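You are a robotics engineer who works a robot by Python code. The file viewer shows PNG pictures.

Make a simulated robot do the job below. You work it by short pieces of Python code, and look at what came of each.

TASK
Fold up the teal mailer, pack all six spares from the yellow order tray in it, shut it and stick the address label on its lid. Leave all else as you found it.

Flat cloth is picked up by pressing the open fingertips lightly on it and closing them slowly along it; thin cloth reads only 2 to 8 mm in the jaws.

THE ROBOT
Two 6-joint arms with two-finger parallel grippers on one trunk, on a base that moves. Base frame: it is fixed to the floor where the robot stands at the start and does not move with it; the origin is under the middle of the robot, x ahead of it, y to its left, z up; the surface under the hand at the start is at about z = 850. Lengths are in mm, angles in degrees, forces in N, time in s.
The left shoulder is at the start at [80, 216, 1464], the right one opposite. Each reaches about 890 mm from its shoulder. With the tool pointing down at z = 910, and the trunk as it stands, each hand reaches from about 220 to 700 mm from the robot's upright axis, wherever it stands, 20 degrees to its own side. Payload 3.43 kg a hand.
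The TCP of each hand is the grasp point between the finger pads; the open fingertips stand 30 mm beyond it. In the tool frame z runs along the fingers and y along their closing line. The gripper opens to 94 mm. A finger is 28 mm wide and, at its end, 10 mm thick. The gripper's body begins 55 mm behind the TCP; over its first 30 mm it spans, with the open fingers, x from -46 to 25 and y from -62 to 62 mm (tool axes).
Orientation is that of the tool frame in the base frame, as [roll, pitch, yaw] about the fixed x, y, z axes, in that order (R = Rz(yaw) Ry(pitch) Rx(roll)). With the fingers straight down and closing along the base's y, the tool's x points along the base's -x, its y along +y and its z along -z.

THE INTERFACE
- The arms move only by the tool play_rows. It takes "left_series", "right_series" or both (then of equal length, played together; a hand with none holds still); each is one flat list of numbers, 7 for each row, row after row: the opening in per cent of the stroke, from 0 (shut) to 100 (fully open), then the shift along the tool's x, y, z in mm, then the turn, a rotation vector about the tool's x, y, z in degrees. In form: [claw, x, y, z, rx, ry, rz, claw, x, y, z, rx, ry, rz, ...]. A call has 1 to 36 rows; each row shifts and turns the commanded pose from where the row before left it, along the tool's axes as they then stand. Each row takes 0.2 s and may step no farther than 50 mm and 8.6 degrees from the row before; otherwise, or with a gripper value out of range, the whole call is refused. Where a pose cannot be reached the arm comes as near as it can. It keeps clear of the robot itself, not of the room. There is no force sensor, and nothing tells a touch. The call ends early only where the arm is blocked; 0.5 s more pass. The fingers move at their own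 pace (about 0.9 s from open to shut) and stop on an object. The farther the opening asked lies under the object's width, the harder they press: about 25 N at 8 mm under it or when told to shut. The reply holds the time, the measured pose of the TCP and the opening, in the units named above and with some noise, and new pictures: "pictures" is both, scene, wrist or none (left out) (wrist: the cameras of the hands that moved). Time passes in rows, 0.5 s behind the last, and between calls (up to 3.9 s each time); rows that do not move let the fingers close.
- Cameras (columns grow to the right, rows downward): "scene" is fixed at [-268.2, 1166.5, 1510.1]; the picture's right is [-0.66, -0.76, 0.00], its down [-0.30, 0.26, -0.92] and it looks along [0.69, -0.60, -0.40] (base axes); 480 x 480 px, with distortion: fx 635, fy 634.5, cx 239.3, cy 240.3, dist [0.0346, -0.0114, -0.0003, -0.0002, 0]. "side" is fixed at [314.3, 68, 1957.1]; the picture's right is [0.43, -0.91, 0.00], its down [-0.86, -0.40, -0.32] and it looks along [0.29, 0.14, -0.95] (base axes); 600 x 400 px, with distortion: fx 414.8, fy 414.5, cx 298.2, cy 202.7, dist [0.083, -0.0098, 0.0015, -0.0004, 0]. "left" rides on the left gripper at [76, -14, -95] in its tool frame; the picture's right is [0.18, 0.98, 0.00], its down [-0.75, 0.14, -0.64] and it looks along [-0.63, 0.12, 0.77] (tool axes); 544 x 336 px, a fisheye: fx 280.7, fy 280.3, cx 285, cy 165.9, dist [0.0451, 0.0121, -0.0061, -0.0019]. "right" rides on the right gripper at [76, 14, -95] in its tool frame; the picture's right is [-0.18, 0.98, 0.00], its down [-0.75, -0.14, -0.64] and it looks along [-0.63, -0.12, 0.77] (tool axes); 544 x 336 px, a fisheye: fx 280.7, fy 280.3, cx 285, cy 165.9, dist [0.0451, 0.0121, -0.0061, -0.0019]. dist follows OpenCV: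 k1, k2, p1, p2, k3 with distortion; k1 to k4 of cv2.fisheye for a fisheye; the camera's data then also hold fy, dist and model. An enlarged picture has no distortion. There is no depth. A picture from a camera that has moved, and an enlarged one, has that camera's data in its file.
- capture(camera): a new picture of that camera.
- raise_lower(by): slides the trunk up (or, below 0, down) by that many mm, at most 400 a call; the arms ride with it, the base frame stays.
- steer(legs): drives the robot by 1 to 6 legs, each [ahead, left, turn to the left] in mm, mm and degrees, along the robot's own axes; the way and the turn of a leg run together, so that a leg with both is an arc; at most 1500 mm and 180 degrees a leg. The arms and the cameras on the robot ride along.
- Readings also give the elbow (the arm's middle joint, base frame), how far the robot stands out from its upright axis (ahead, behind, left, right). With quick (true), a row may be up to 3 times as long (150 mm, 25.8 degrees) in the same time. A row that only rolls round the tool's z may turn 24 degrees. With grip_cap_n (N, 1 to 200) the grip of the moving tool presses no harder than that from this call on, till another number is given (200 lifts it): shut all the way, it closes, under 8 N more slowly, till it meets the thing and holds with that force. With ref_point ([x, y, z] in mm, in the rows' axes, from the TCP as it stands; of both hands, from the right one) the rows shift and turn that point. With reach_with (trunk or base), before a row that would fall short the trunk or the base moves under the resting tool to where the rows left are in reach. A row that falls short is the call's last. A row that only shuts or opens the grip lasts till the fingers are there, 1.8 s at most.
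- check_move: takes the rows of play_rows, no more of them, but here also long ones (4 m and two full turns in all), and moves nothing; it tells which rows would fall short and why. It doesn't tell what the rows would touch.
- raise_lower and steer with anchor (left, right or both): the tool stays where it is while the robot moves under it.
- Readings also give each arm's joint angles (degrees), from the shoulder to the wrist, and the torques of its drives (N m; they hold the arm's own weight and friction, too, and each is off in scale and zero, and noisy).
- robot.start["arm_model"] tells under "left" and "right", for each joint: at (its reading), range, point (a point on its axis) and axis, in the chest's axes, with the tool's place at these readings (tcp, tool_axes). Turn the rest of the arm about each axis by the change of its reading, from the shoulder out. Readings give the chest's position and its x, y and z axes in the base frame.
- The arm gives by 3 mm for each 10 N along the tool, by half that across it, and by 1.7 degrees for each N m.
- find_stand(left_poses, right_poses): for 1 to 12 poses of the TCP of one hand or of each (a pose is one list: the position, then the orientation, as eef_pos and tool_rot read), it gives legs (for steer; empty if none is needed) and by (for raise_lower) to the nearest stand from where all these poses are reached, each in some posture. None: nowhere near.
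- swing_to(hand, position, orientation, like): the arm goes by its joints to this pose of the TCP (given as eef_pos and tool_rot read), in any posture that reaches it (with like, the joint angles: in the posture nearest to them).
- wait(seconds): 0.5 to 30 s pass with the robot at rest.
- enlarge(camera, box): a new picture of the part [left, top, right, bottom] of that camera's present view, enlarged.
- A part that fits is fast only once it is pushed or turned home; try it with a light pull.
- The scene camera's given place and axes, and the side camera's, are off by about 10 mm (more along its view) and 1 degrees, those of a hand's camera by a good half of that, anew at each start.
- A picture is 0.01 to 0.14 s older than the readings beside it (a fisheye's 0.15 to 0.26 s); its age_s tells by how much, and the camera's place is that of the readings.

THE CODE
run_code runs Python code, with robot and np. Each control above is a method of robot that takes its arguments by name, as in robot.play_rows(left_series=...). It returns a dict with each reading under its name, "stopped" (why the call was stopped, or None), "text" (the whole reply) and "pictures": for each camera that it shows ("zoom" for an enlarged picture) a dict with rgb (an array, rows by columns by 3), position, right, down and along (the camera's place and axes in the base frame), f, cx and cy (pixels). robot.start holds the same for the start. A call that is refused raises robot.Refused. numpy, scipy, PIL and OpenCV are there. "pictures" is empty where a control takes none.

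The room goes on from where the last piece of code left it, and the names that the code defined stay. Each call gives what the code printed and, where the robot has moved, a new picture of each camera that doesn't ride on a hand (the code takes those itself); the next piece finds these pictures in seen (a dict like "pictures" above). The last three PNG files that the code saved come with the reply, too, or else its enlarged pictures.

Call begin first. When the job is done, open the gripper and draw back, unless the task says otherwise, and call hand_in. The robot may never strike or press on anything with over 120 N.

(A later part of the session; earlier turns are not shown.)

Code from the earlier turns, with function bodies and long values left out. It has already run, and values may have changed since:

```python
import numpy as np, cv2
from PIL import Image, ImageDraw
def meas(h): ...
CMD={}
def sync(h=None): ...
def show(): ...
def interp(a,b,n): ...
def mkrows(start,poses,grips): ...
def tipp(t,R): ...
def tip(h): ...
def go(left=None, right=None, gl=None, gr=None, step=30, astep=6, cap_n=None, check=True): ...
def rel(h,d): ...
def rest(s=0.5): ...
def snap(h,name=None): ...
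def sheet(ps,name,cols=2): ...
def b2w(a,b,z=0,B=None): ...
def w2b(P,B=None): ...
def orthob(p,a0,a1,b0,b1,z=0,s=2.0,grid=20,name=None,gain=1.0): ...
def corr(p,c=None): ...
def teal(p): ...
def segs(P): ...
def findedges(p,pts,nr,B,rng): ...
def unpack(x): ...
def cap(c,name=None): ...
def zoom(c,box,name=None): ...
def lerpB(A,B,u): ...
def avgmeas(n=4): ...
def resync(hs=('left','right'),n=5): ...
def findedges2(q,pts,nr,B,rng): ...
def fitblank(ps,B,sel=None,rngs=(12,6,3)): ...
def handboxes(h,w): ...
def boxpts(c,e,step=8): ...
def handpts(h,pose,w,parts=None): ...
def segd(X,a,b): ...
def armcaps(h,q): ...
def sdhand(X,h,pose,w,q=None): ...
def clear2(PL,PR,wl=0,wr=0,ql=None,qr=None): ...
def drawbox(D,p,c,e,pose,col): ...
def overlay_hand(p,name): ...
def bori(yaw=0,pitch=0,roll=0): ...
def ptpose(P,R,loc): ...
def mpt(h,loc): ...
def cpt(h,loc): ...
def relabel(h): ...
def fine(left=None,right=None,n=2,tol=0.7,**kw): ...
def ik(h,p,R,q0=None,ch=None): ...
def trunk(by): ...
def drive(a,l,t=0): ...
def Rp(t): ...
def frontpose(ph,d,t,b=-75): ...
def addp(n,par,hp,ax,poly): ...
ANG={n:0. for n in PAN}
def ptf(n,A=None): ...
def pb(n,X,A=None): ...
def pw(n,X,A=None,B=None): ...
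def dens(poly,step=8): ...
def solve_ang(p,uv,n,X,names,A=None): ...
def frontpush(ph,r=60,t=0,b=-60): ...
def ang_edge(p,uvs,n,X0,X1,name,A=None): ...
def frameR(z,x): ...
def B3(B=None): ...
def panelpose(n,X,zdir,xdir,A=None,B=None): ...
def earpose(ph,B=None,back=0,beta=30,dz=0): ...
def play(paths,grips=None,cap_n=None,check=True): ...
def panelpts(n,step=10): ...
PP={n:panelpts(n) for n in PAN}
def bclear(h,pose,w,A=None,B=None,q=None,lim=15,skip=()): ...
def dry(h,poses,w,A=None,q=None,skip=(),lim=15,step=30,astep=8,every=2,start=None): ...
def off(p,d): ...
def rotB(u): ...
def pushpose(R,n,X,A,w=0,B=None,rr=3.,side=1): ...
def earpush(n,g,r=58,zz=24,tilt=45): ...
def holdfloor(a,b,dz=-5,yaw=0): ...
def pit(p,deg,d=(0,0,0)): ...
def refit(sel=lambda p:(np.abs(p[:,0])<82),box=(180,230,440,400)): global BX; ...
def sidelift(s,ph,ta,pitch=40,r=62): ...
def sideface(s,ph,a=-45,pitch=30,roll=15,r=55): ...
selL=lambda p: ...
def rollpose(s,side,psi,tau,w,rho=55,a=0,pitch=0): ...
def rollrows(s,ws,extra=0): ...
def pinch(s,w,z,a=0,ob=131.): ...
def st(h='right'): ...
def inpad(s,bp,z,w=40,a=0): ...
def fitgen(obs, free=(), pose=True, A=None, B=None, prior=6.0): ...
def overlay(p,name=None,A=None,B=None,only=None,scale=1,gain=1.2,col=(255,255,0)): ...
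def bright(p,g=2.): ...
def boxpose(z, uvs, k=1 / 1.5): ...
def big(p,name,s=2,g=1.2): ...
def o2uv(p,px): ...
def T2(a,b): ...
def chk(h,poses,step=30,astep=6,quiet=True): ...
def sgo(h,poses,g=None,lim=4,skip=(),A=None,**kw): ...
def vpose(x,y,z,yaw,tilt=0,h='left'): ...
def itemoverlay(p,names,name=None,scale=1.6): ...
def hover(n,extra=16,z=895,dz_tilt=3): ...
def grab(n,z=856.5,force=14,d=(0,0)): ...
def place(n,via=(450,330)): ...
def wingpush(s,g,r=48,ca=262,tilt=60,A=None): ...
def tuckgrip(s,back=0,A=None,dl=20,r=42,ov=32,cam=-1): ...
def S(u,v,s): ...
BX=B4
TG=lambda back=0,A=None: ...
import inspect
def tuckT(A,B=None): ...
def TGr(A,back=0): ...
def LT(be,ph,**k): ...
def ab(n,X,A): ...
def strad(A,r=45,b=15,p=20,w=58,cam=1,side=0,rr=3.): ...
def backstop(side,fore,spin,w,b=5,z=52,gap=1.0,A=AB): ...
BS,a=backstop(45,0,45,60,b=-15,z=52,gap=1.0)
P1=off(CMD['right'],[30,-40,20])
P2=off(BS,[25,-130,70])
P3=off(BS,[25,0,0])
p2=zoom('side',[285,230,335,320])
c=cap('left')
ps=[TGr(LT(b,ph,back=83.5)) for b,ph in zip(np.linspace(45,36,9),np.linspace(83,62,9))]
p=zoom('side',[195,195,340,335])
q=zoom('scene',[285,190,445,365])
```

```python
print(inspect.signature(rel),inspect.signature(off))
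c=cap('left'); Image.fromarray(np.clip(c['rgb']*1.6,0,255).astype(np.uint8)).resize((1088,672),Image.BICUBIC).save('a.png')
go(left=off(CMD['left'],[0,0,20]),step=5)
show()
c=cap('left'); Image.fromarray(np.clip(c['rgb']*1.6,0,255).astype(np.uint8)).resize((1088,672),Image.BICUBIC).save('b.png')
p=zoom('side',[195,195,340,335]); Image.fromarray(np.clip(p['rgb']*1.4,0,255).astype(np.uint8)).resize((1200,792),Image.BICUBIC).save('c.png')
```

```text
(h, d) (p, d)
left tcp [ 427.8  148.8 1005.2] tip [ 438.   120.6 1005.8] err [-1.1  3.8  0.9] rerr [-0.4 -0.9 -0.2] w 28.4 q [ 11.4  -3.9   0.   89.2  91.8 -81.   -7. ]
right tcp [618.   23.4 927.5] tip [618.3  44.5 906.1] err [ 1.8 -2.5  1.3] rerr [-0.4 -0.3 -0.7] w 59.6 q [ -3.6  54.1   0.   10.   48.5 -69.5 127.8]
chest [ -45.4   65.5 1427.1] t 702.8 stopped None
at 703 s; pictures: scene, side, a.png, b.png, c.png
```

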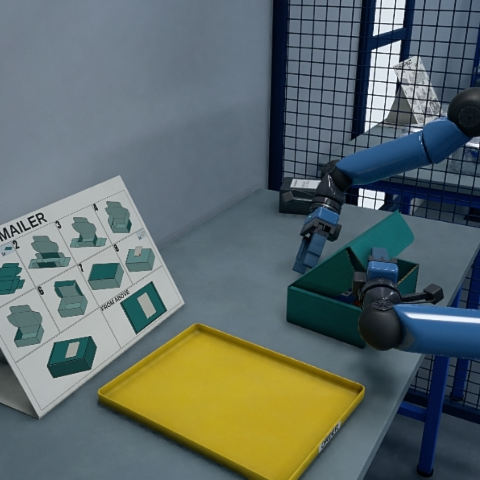

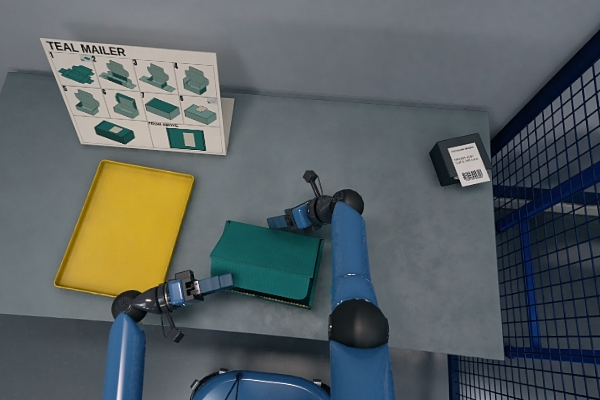

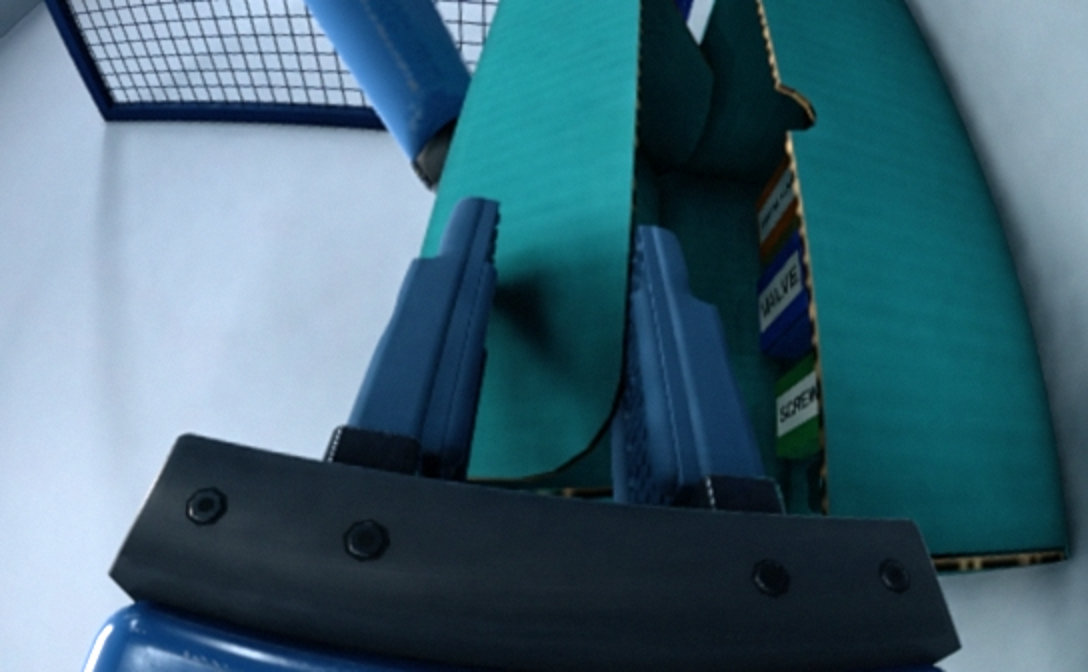

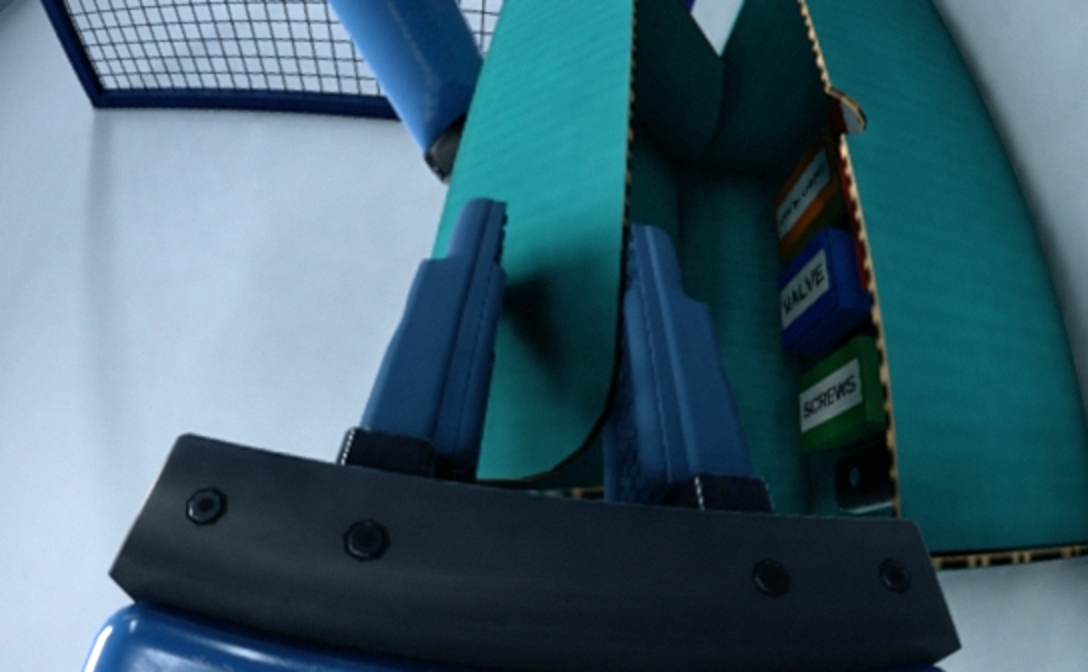

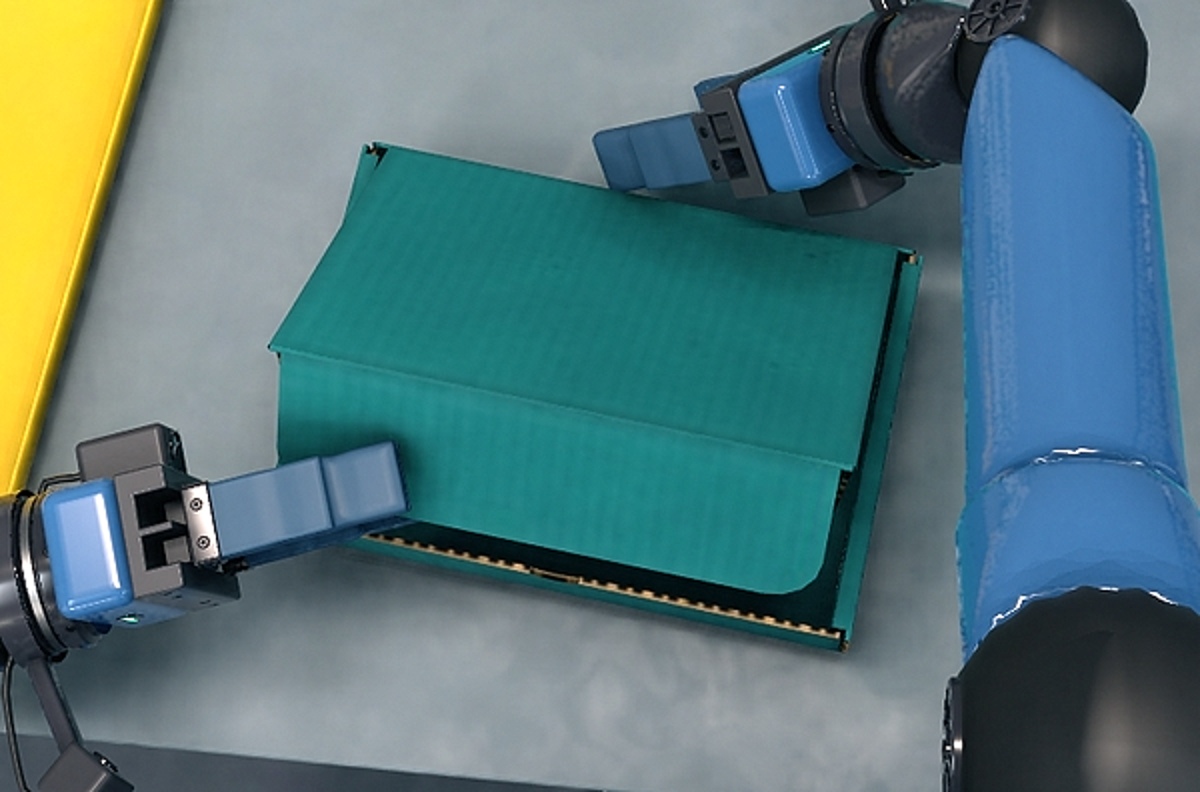

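```python
obs=[(p,S(841,641,2),'front',np.array([-161.3,-125.5,-1.5])),(p,S(555,576,2),'front',np.array([-161.3,0,-1.5])),
     (p,S(853,468,2),'lid',np.array([326,-118,-1.5])),(p,S(269,347,2),'lid',np.array([326,118,-1.5])),
     (p,S(376,143,2),'back',np.array([160,125.5,-1.5])),(p,S(914,252,2),'back',np.array([160,-125.5,-1.5])),
     (p,S(600,560,2),'tuck',np.array([396.7,90,-3]),np.array([396.7,-90,-3])),(p,S(760,593,2),'tuck',np.array([396.7,90,-3]),np.array([396.7,-90,-3]))]
B,A=fitgen(obs,free=('lid','tuck','back'),A=dict(ANG,lid=58,tuck=90),B=dict(BX,c=np.array([490.,52]),th=-6),prior=20)
overlay(p,'a.png',A=A,B=B,scale=2,only=('front','wingR','wingL','tuck','lid'))
overlay(c,'b.png',A=A,B=B,scale=2,only=('front','wingR','wingL','tuck','lid'),gain=1.6)
print(bclear('left',CMD['left'],28,A,B,None,25)); print(bclear('right',CMD['right'],60,A,B,None,25))
```

```text
pose [494.4  56.5] -6.51 {'lid': np.float64(49.2), 'tuck': np.float64(92.0), 'back': np.float64(86.0)} res [-0.4  0.8 -0.  -0.4 -0.7 -0.1  1.1 -0.4  0.2 -0.4  0.2 -0.  -0.5  0.1 -0.1  0.6  0.   0.1 -0.2  0.2]
{'front': 15.5, 'lid': 24.8, 'tuck': 0.5, 'feL': 17.4, 'wingL': 15.8, 'sideL': 12.9, 'stripL': 14.1, 'innerL': 18.7}
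{'back': -2.3, 'lid': -3.6}
at 703 s; pictures: a.png, b.png
```

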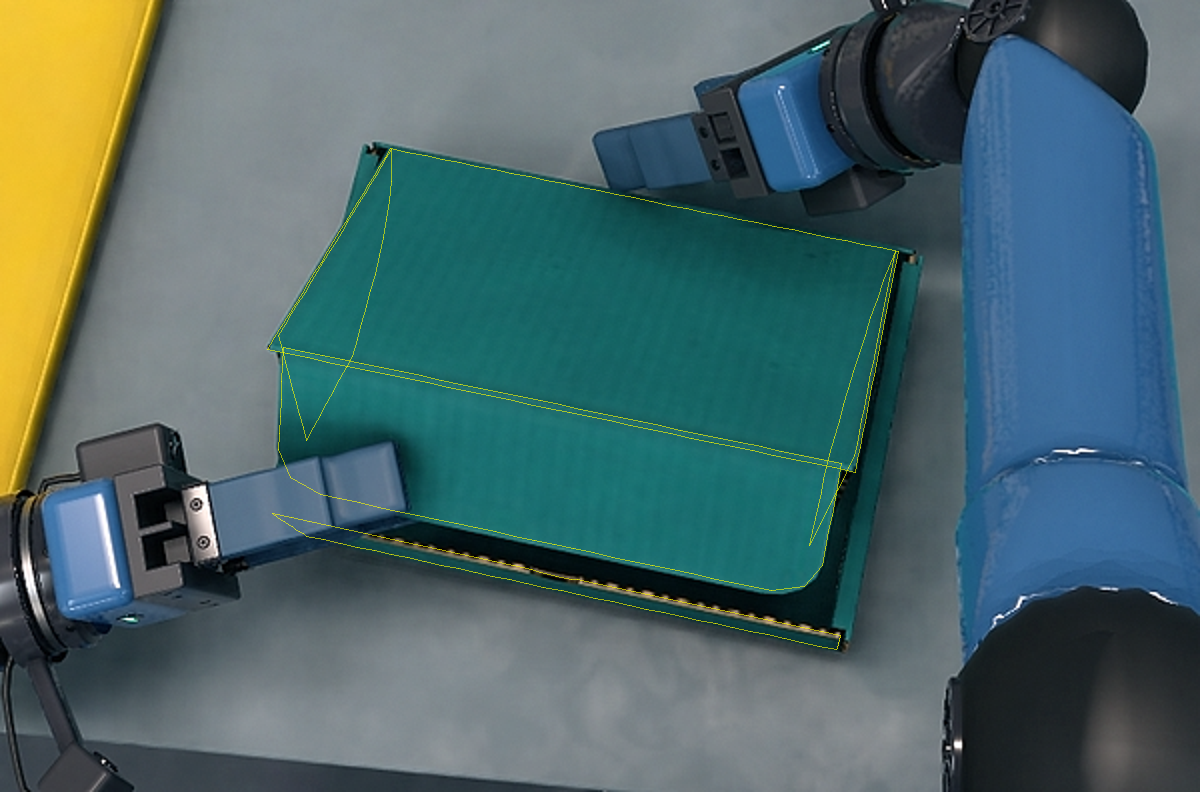

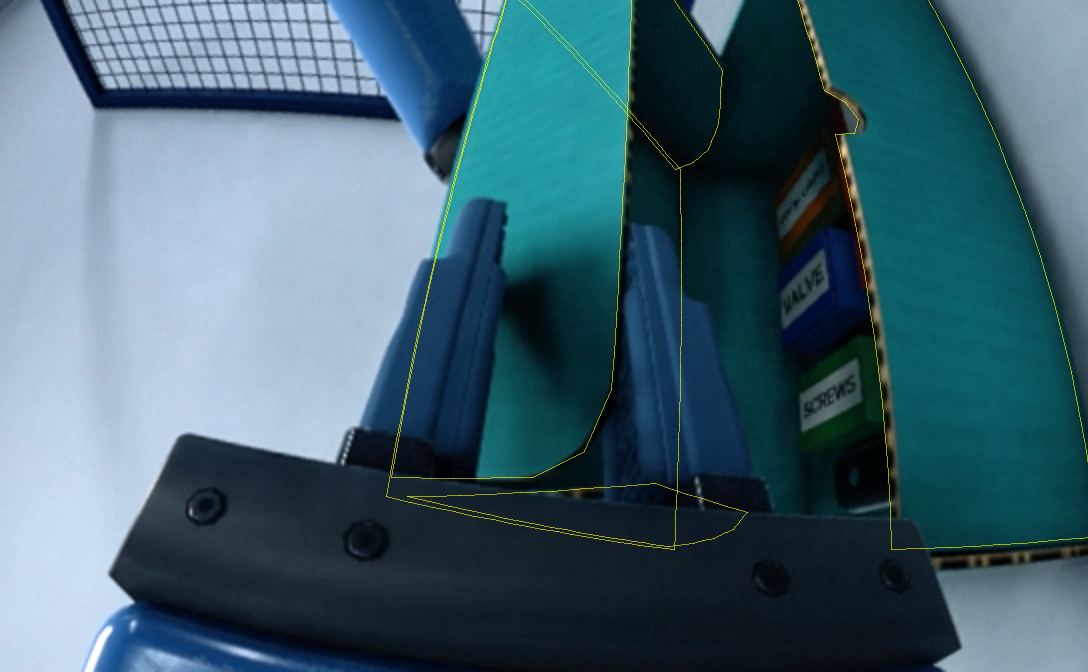

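```python
BX.update(B); ANG.update(back=A['back'],lid=A['lid'],tuck=A['tuck'])
def trel(h,d,pose=None):
    P=pose or CMD[h]; return (P[0]+P[1]@np.array(d,float),P[1])
for be,ph in [(38,66),(41,70),(44,74)]:
    A_=LT(be,ph)
    for dz in (30,40,50,60):
        print(be,ph,dz,bclear('left',off(CMD['left'],[0,0,dz]),45,A_,None,None,15))
go(left=off(CMD['left'],[0,0,42]),gl=48,step=6)
show()
c=cap('left'); overlay(c,'b.png',A=LT(41,70),scale=2,only=('front','wingR','wingL','tuck','lid'),gain=1.6)
```

```text
38 66 30 {'tuck': -0.4}
38 66 40 {'tuck': 9.5}
38 66 50 {}
38 66 60 {'tuck': 9.3}
41 70 30 {'tuck': 7.9}
41 70 40 {}
41 70 50 {'tuck': 6.0}
41 70 60 {'tuck': -4.0}
44 74 30 {'tuck': 12.6}
44 74 40 {'tuck': 2.6}
44 74 50 {'tuck': -7.4}
44 74 60 {'tuck': -4.7}
left tcp [ 427.9  148.1 1046.5] tip [ 438.   119.9 1046.8] err [-1.   3.1  0.2] rerr [-0.1 -0.1 -0.3] w 45.4 q [ 11.3  -4.7   0.   97.9  90.1 -80.8   1.7]
right tcp [616.5  23.1 927.3] tip [616.5  44.3 906.1] err [ 0.3 -2.8  1.1] rerr [-0.1  0.1 -0.2] w 60.2 q [ -3.7  54.    0.   10.   48.7 -69.9 127.7]
chest [ -45.1   65.7 1427.1] t 704.5 stopped None
at 705 s; pictures: scene, side, b.png
```

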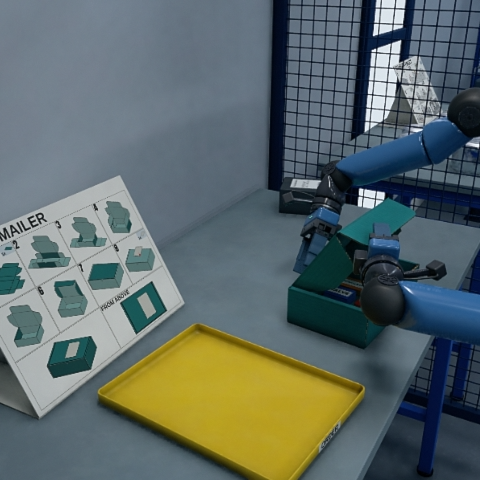

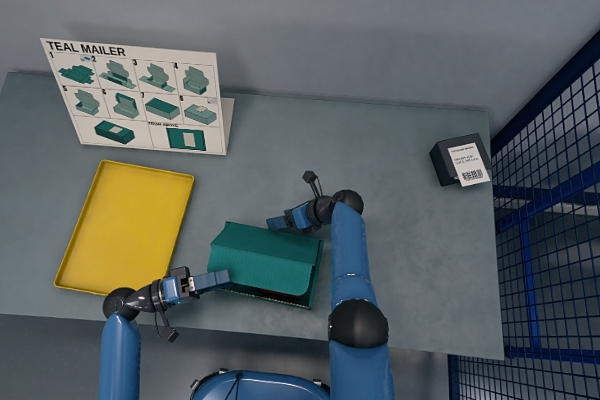

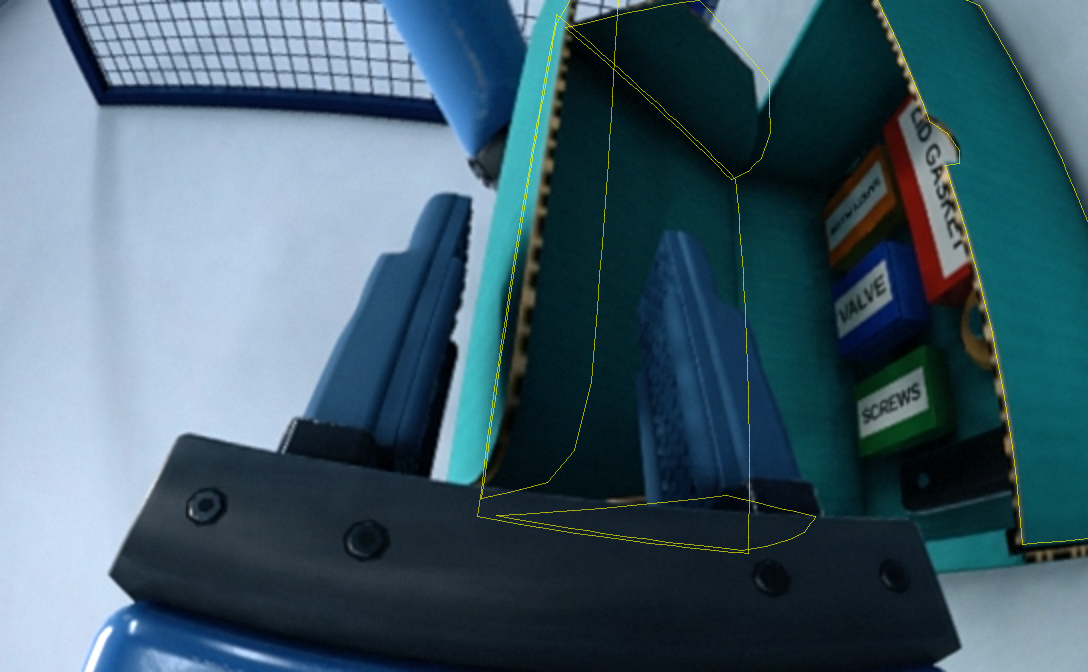

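```python
P=off(trel('left',[0,0,-80]),[8,0,5]); print(P[0],ik('left',*P))
sgo('left',[P],lim=0,A=LT(38,65),step=12)
show()
p=zoom('side',[195,195,340,335]); overlay(p,'a.png',A=LT(38,65),scale=2,only=('front','wingR','wingL','tuck','lid'))
q=zoom('scene',[275,190,435,355]); overlay(q,'c.png',A=LT(38,65),scale=2,only=('wingL','stripL','back','tuck','lid'),gain=1.5)
```

```text
[ 409.3  220.1 1050.7] (array([ 24.4,  -4.3,   0. ,  98.4,  90.7, -93.5,   2.7]), 4.843286624470115e-13)
left tcp [ 410.5  223.4 1050.8] tip [ 420.6  195.1 1051.2] err [1.1 3.3 0.1] rerr [-0.3 -0.1 -0.4] w 45.4 q [ 24.9  -3.9   0.   97.9  91.  -94.3   2.5]
right tcp [616.2  23.2 926.9] tip [616.2  44.4 905.6] err [ 0.  -2.7  0.7] rerr [-0.2 -0.  -0.2] w 60.2 q [ -3.7  54.    0.   10.   48.6 -69.9 127.7]
chest [ -45.    65.9 1427.1] t 706.4 stopped None
at 706 s; pictures: scene, side, a.png, c.png
```

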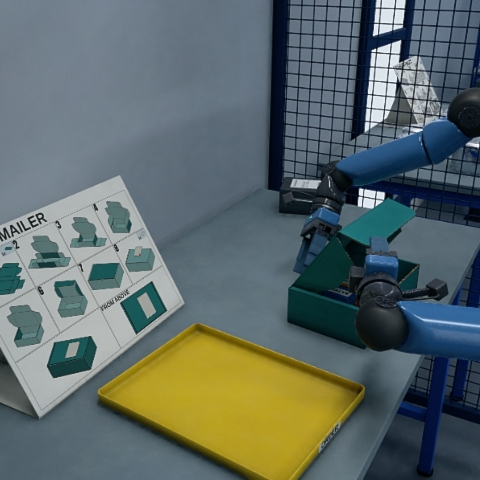

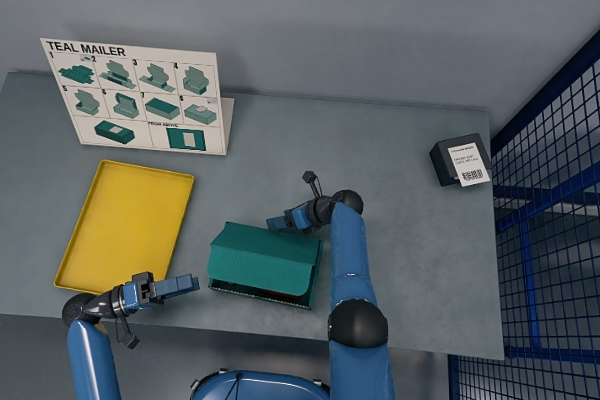

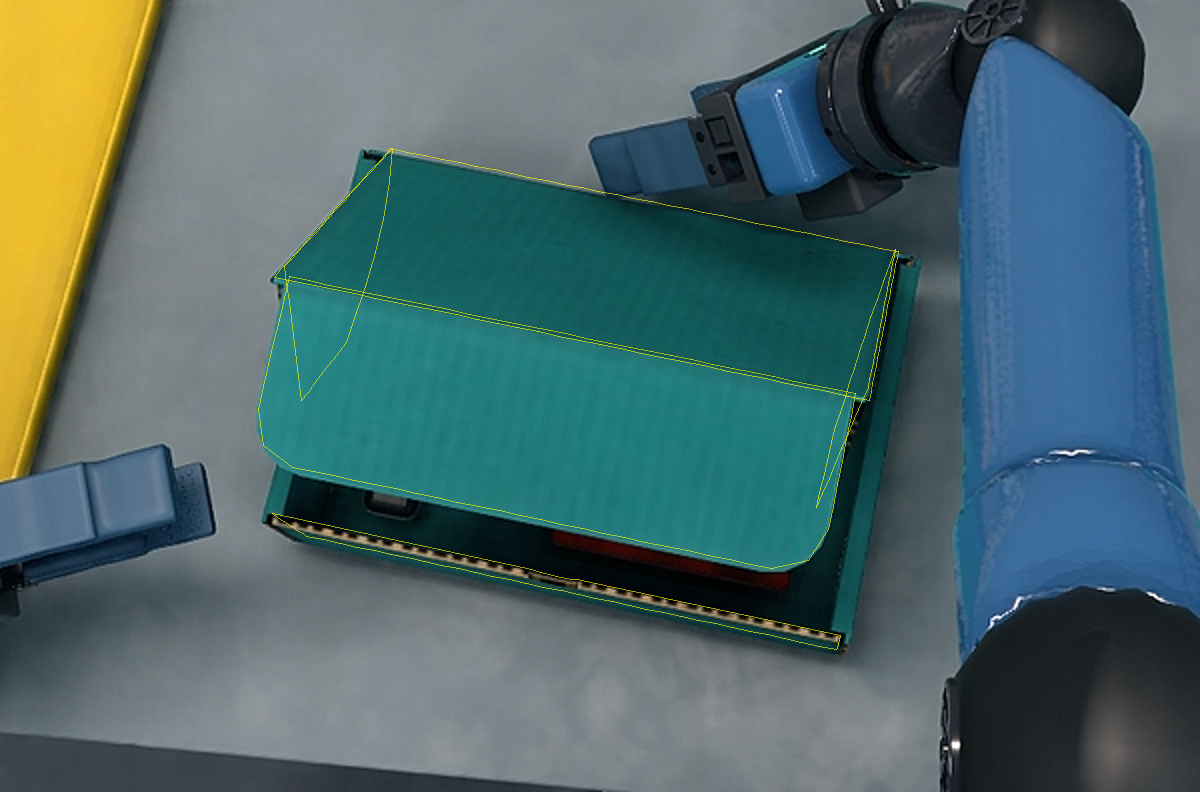

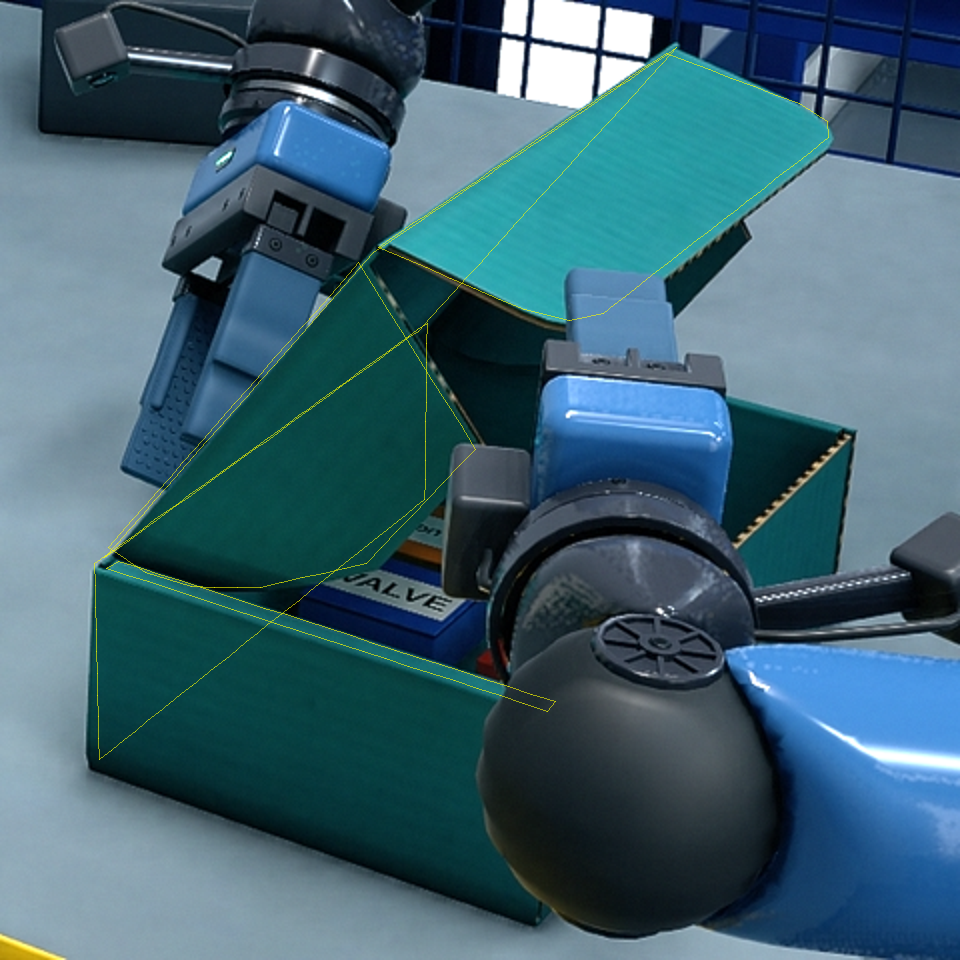

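```python
obs=[(p,S(841,642,2),'front',np.array([-161.3,-125.5,-1.5])),(p,S(268,519,2),'front',np.array([-161.3,125.5,-1.5])),
     (p,S(868,400,2),'lid',np.array([326,-118,-1.5])),(p,S(272,279,2),'lid',np.array([326,118,-1.5])),
     (p,S(371,151,2),'back',np.array([160,125.5,-1.5])),(p,S(913,259,2),'back',np.array([160,-125.5,-1.5])),
     (q,S(382,245,2),'lid',np.array([326,118,-1.5])),(q,S(677,44,2),'lid',np.array([326,-118,-1.5])),
     (q,S(740,223,2),'tuck',np.array([396.7,90,-1.5]),np.array([396.7,-90,-1.5])),(p,S(500,513,2),'tuck',np.array([396.7,90,-3]),np.array([396.7,-90,-3]))]
B,A=fitgen(obs,free=('lid','tuck','back'),A=LT(38,65),prior=20)
BX.update(B); ANG.update(back=A['back'],lid=A['lid'],tuck=A['tuck'])
X=pb('back',PP['back'],ANG); d=sdhand(pw('back',PP['back']),'right',meas('right'),60,None); print('contact',X[d.argmin()],d.min()-1.5)
q_=None
for be,ph in [(37,67),(48,68),(52,85),(56,102),(62,106),(68,105),(72,103),(76,100)]:
    A_=LT(be,ph); P=strad(A_,b=5,side=25,p=20,w=62); q_,e=ik('left',*P,q_)
    print(be,ph,np.round(P[0]),np.round(q_),round(e,1),bclear('left',P,62,A_,None,q_,12),clear2(P,CMD['right'],62,60)[0],'tip',ab('tuck',[396.7,0,-3],A_))
```

```text
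pose [493.3  57. ] -6.33 {'lid': np.float64(35.1), 'tuck': np.float64(73.6), 'back': np.float64(88.1)} res [-0.6  0.5 -0.1  1.3 -0.6  0.   0.3 -0.1  0.  -0.3  0.1 -0.   0.  -0.1 -0.  -0.2 -0.1 -0.  -0.9  0.3 -1.3  0.5  0.   0.3  0.2  0.5]
contact [86.5 10.  74.5] -0.17709764726090205
37 67 [ 466.   67. 1098.] [ -17.   16.    0.  116.   22. -106.  -72.] 0.0 {'tuck': 0.1} 106.8 tip [-78.4 196.9]
48 68 [ 441.   69. 1068.] [ -18.   10.    0.  118.   21. -102.  -73.] 0.0 {'tuck': -0.1} 103.8 tip [-98.3 162. ]
52 85 [ 441.   69. 1044.] [-18.   8.   0. 116.  21. -98. -75.] 0.0 {'lid': 9.1, 'tuck': 0.9} 93.9 tip [-91.8 131.9]
56 102 [ 446.   69. 1024.] [-18.   7.   0. 113.  20. -95. -76.] 0.0 {'lid': 6.3, 'tuck': 1.2} 81.9 tip [-78.  107.7]
62 106 [ 444.   70. 1006.] [-18.   6.   0. 111.  20. -92. -77.] 0.0 {'lid': 4.0, 'tuck': 0.8} 80.4 tip [-75.8  88.9]
68 105 [440.  71. 989.] [-18.   4.   0. 110.  20. -89. -78.] 0.0 {'lid': -1.8, 'tuck': 0.5} 84.5 tip [-77.7  72.1]
72 103 [437.  71. 978.] [-18.   3.   0. 109.  20. -88. -79.] 0.0 {'front': 3.3, 'lid': -3.8, 'tuck': 0.3} 89.0 tip [-79.6  60.9]
76 100 [435.  72. 967.] [-18.   2.   0. 108.  20. -86. -79.] 0.0 {'front': -2.0, 'lid': -5.6, 'tuck': 0.3} 94.7 tip [-81.9  49.7]
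at 706 s; pictures: none, as the robot has not moved
```

```python
SK=dict(b=8,side=25,p=20,w=62,r=46)
PA=off(strad(ANG,**SK),[0,0,14])
Pm=off(strad(ANG,**dict(SK,side=45)),[0,150,20])
for P in (Pm,PA): print(ik('left',*P))
sgo('left',[off(CMD['left'],[0,10,50]),Pm,PA],g=66,lim=8,astep=7)
show()
c=cap('left'); overlay(c,'b.png',scale=2,only=('front','wingR','wingL','tuck','lid'),gain=1.3)
q=zoom('scene',[275,170,435,335]); overlay(q,'c.png',scale=2,only=('wingL','stripL','front','tuck','lid'),gain=1.5)
```

```text
(array([  14.5,   16.2,    0. ,  110.9,   55.1, -114.4,  -88.4]), 2.392015618582693e-13)
(array([ -16.6,   17.1,    0. ,  116.9,   22. , -108.3,  -71.7]), 6.346901084900356e-13)
left tcp [ 468.4   69.8 1110.7] tip [ 476.5   56.3 1085.2] err [-0.8  0.6 -0.5] rerr [ 0.3 -0.5 -0. ] w 62.5 q [ -16.7   16.7    0.   117.4   21.7 -108.2  -72. ]
right tcp [616.8  24.3 927.5] tip [616.8  45.4 906.2] err [ 0.6 -1.6  1.3] rerr [-0.2 -0.  -0.2] w 60.2 q [ -3.7  54.    0.   10.   48.6 -69.8 127.7]
chest [ -44.4   65.5 1426.3] t 712.0 stopped None
at 712 s; pictures: scene, side, b.png, c.png
```

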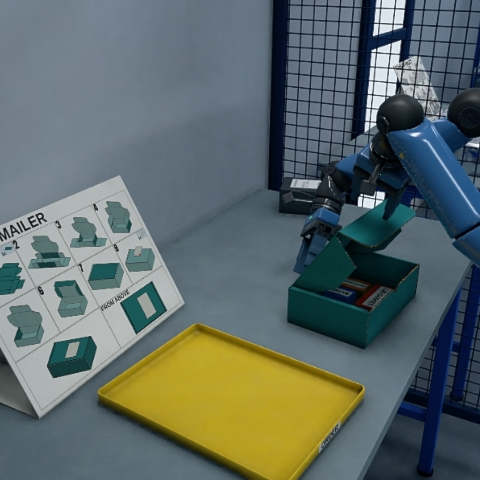

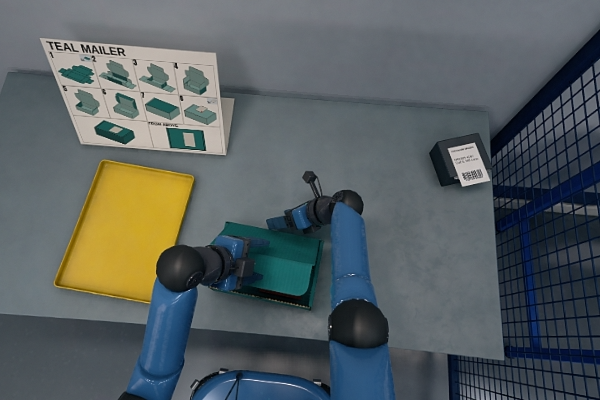

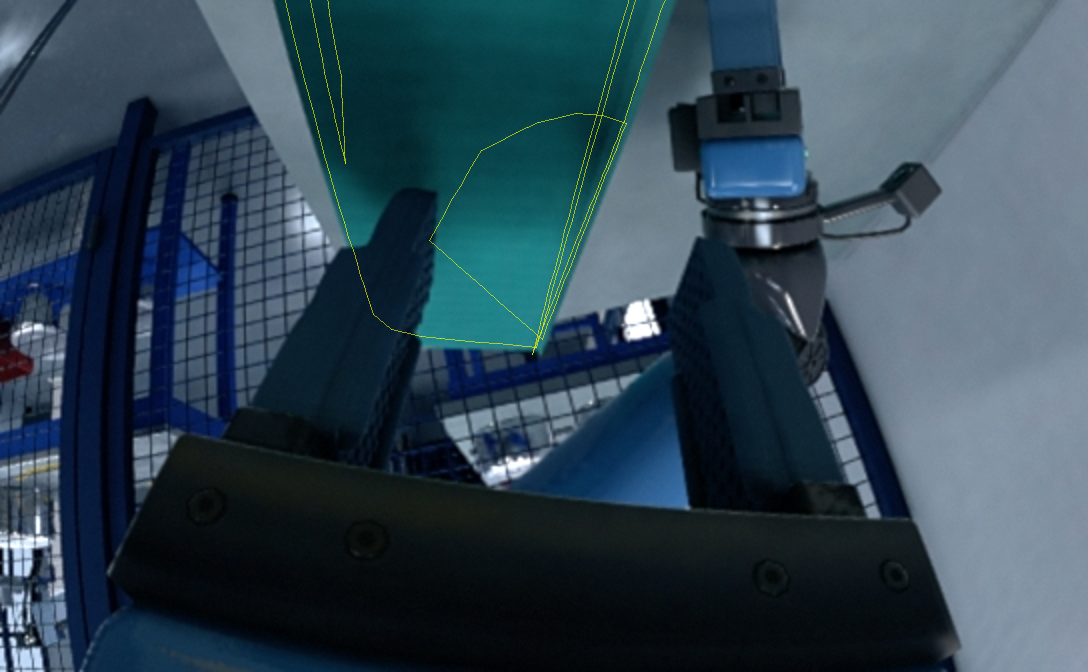

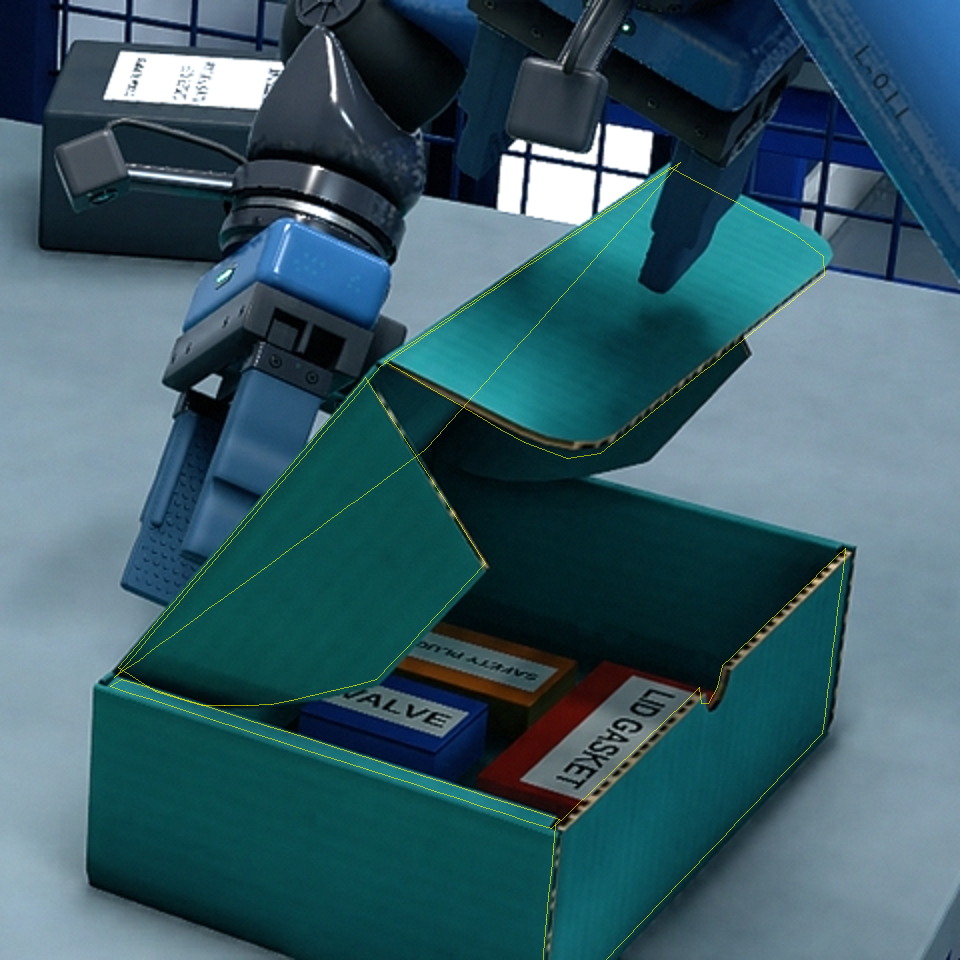

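```python
def pathLT(keys,n):
    keys=np.array(keys,float); s=np.r_[0,np.cumsum(np.linalg.norm(np.diff(keys*[3,1],axis=0),axis=1))]; t=np.linspace(0,s[-1],n)
    return np.c_[np.interp(t,s,keys[:,0]),np.interp(t,s,keys[:,1])]
ps=interp(CMD['left'],strad(LT(35,71),**SK),3)+[strad(LT(b,ph),**SK) for b,ph in pathLT([(35,71),(47,74),(51,86),(56,102)],18)[1:]]
print(chk('left',ps))
play({'left':ps})
show()
A_=LT(56,102)
c=cap('left'); overlay(c,'b.png',A=A_,scale=2,only=('front','tuck','lid'),gain=1.3)
q=zoom('scene',[280,205,435,355]); overlay(q,'c.png',A=A_,scale=2,only=('wingL','front','tuck','lid'),gain=1.5)
p=zoom('side',[195,195,340,335]); overlay(p,'a.png',A=A_,scale=2,only=('front','tuck','lid'))
```

```text
True
left tcp [ 443.4   75.2 1024. ] tip [451.1  61.6 998.4] err [-2.7  3.1  0.7] rerr [ 0.   0.1 -0.1] w 62.9 q [-17.    6.3   0.  113.7  20.8 -95.2 -76.7]
right tcp [616.6  24.5 927.8] tip [616.7  45.6 906.5] err [ 0.4 -1.4  1.6] rerr [-0.3 -0.1 -0.2] w 60.4 q [ -3.7  54.    0.   10.1  48.5 -69.8 127.7]
chest [ -44.4   65.9 1427.3] t 716.3 stopped None
at 716 s; pictures: scene, side, b.png, c.png, a.png
```

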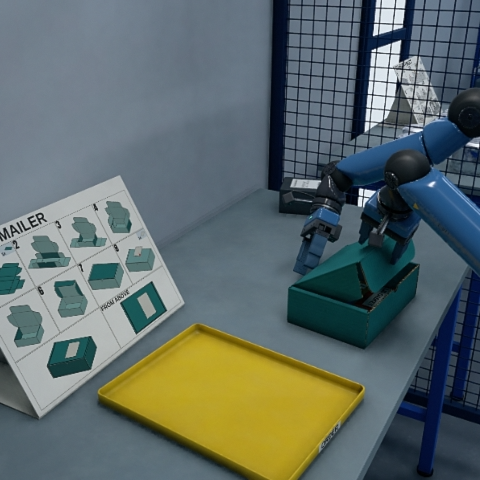

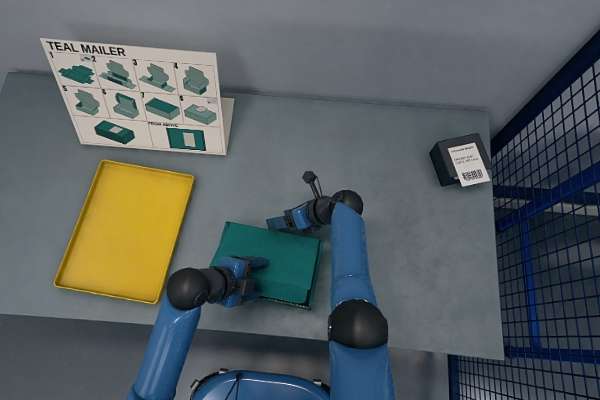

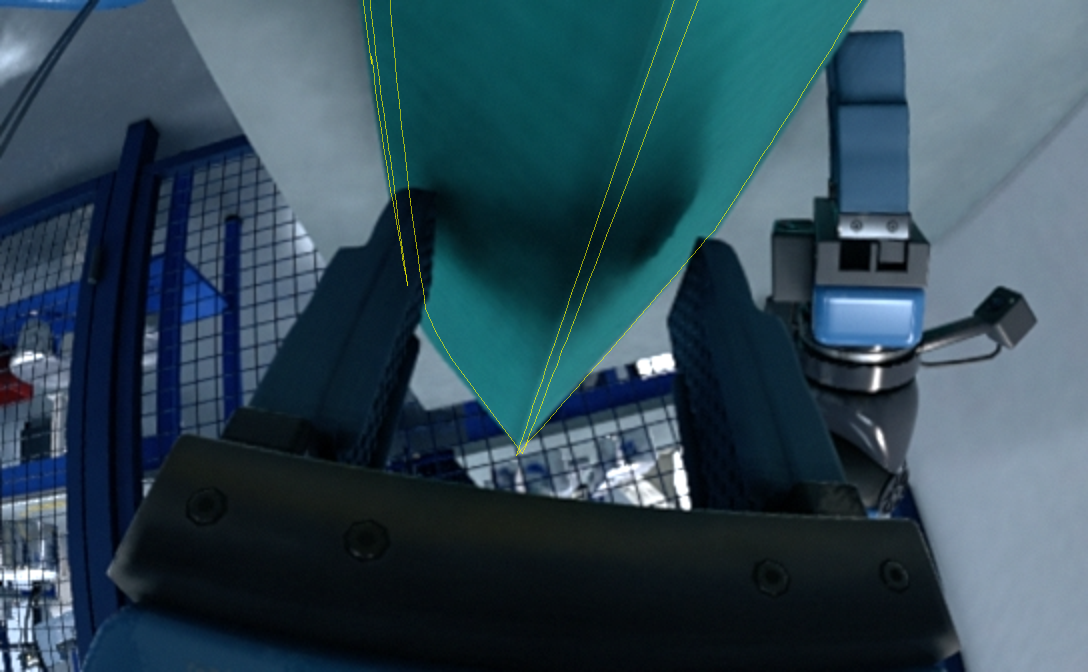

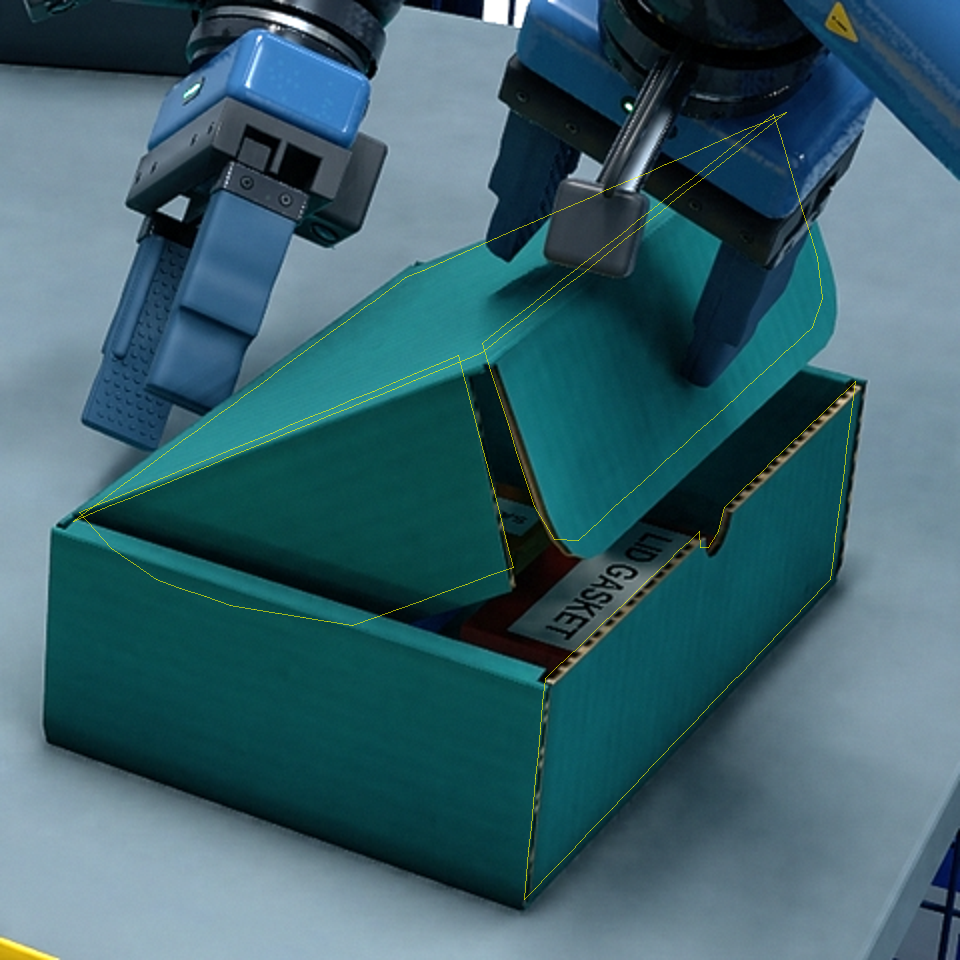

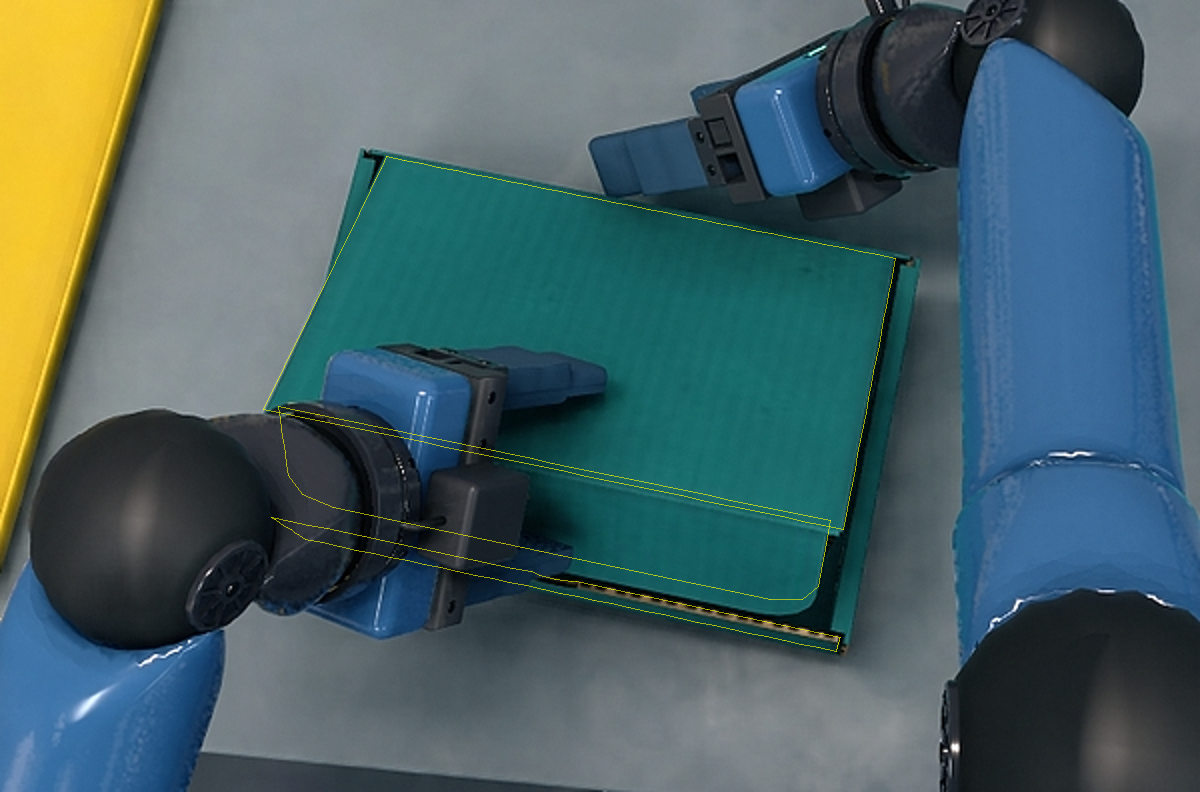

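```python
obs=[(p,S(841,642,2),'front',np.array([-161.3,-125.5,-1.5])),(q,S(549,683,2),'front',np.array([-161.3,125.5,-1.5])),
     (p,S(840,535,2),'lid',np.array([326,-118,-1.5])),(q,S(484,364,2),'lid',np.array([326,118,-1.5])),
     (p,S(371,151,2),'back',np.array([160,125.5,-1.5])),(p,S(913,259,2),'back',np.array([160,-125.5,-1.5])),
     (q,S(700,454,2),'tuck',np.array([396.7,90,-3]),np.array([396.7,-90,-3])),(p,S(700,597,2),'tuck',np.array([396.7,90,-3]),np.array([396.7,-90,-3])),(q,S(527,488,2),'tuck',np.array([330,112.3,-1.5]),np.array([378,112.3,-1.5]))]
B,A=fitgen(obs,free=('lid','tuck','back'),A=LT(58,98),prior=20)
print('tip',ab('tuck',[396.7,0,-3],A))
cur=strad(A,**SK); corr=CMD['left'][0]-cur[0]; print('corr',corr)
ANG.update(back=A['back'])
ps=[off(strad(LT(b,ph),**SK),corr) for b,ph in pathLT([(A['lid'],A['tuck']),(60,103),(63,104)],7)[1:]]
play({'left':ps})
A_=LT(63,104); print('tip',ab('tuck',[396.7,0,-3],A_))
q=zoom('scene',[335,235,430,335]); overlay(q,'c.png',A=A_,scale=2,only=('front','tuck'),gain=1.5)
p=zoom('side',[235,260,330,325]); overlay(p,'a.png',A=A_,scale=2,only=('tuck',),gain=1.6)
show()
```

```text
pose [493.1  57.3] -6.48 {'lid': np.float64(58.2), 'tuck': np.float64(101.5), 'back': np.float64(87.7)} res [-1.1 -0.  -0.1  0.6  0.2 -0.   0.5 -0.2  0.1 -0.3 -0.1 -0.   0.1  0.5  0.1 -0.2 -0.1 -0.  -0.2 -0.5 -1. ]
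tip [-79.  102.8]
corr [ 1.5 -0.2  4.8]
tip [-77.8  88. ]
Traceback (most recent call last):
  File "code135", line 13, in <module>
    q=zoom('scene',[335,235,430,335]); overlay(q,'c.png',A=A_,scale=2,only=('front','tuck'),gain=1.5)
  File "code13", line 9, in zoom
    p=corr(p)
TypeError: 'numpy.ndarray' object is not callable
at 718 s; pictures: scene, side, 785_zoom.png
```

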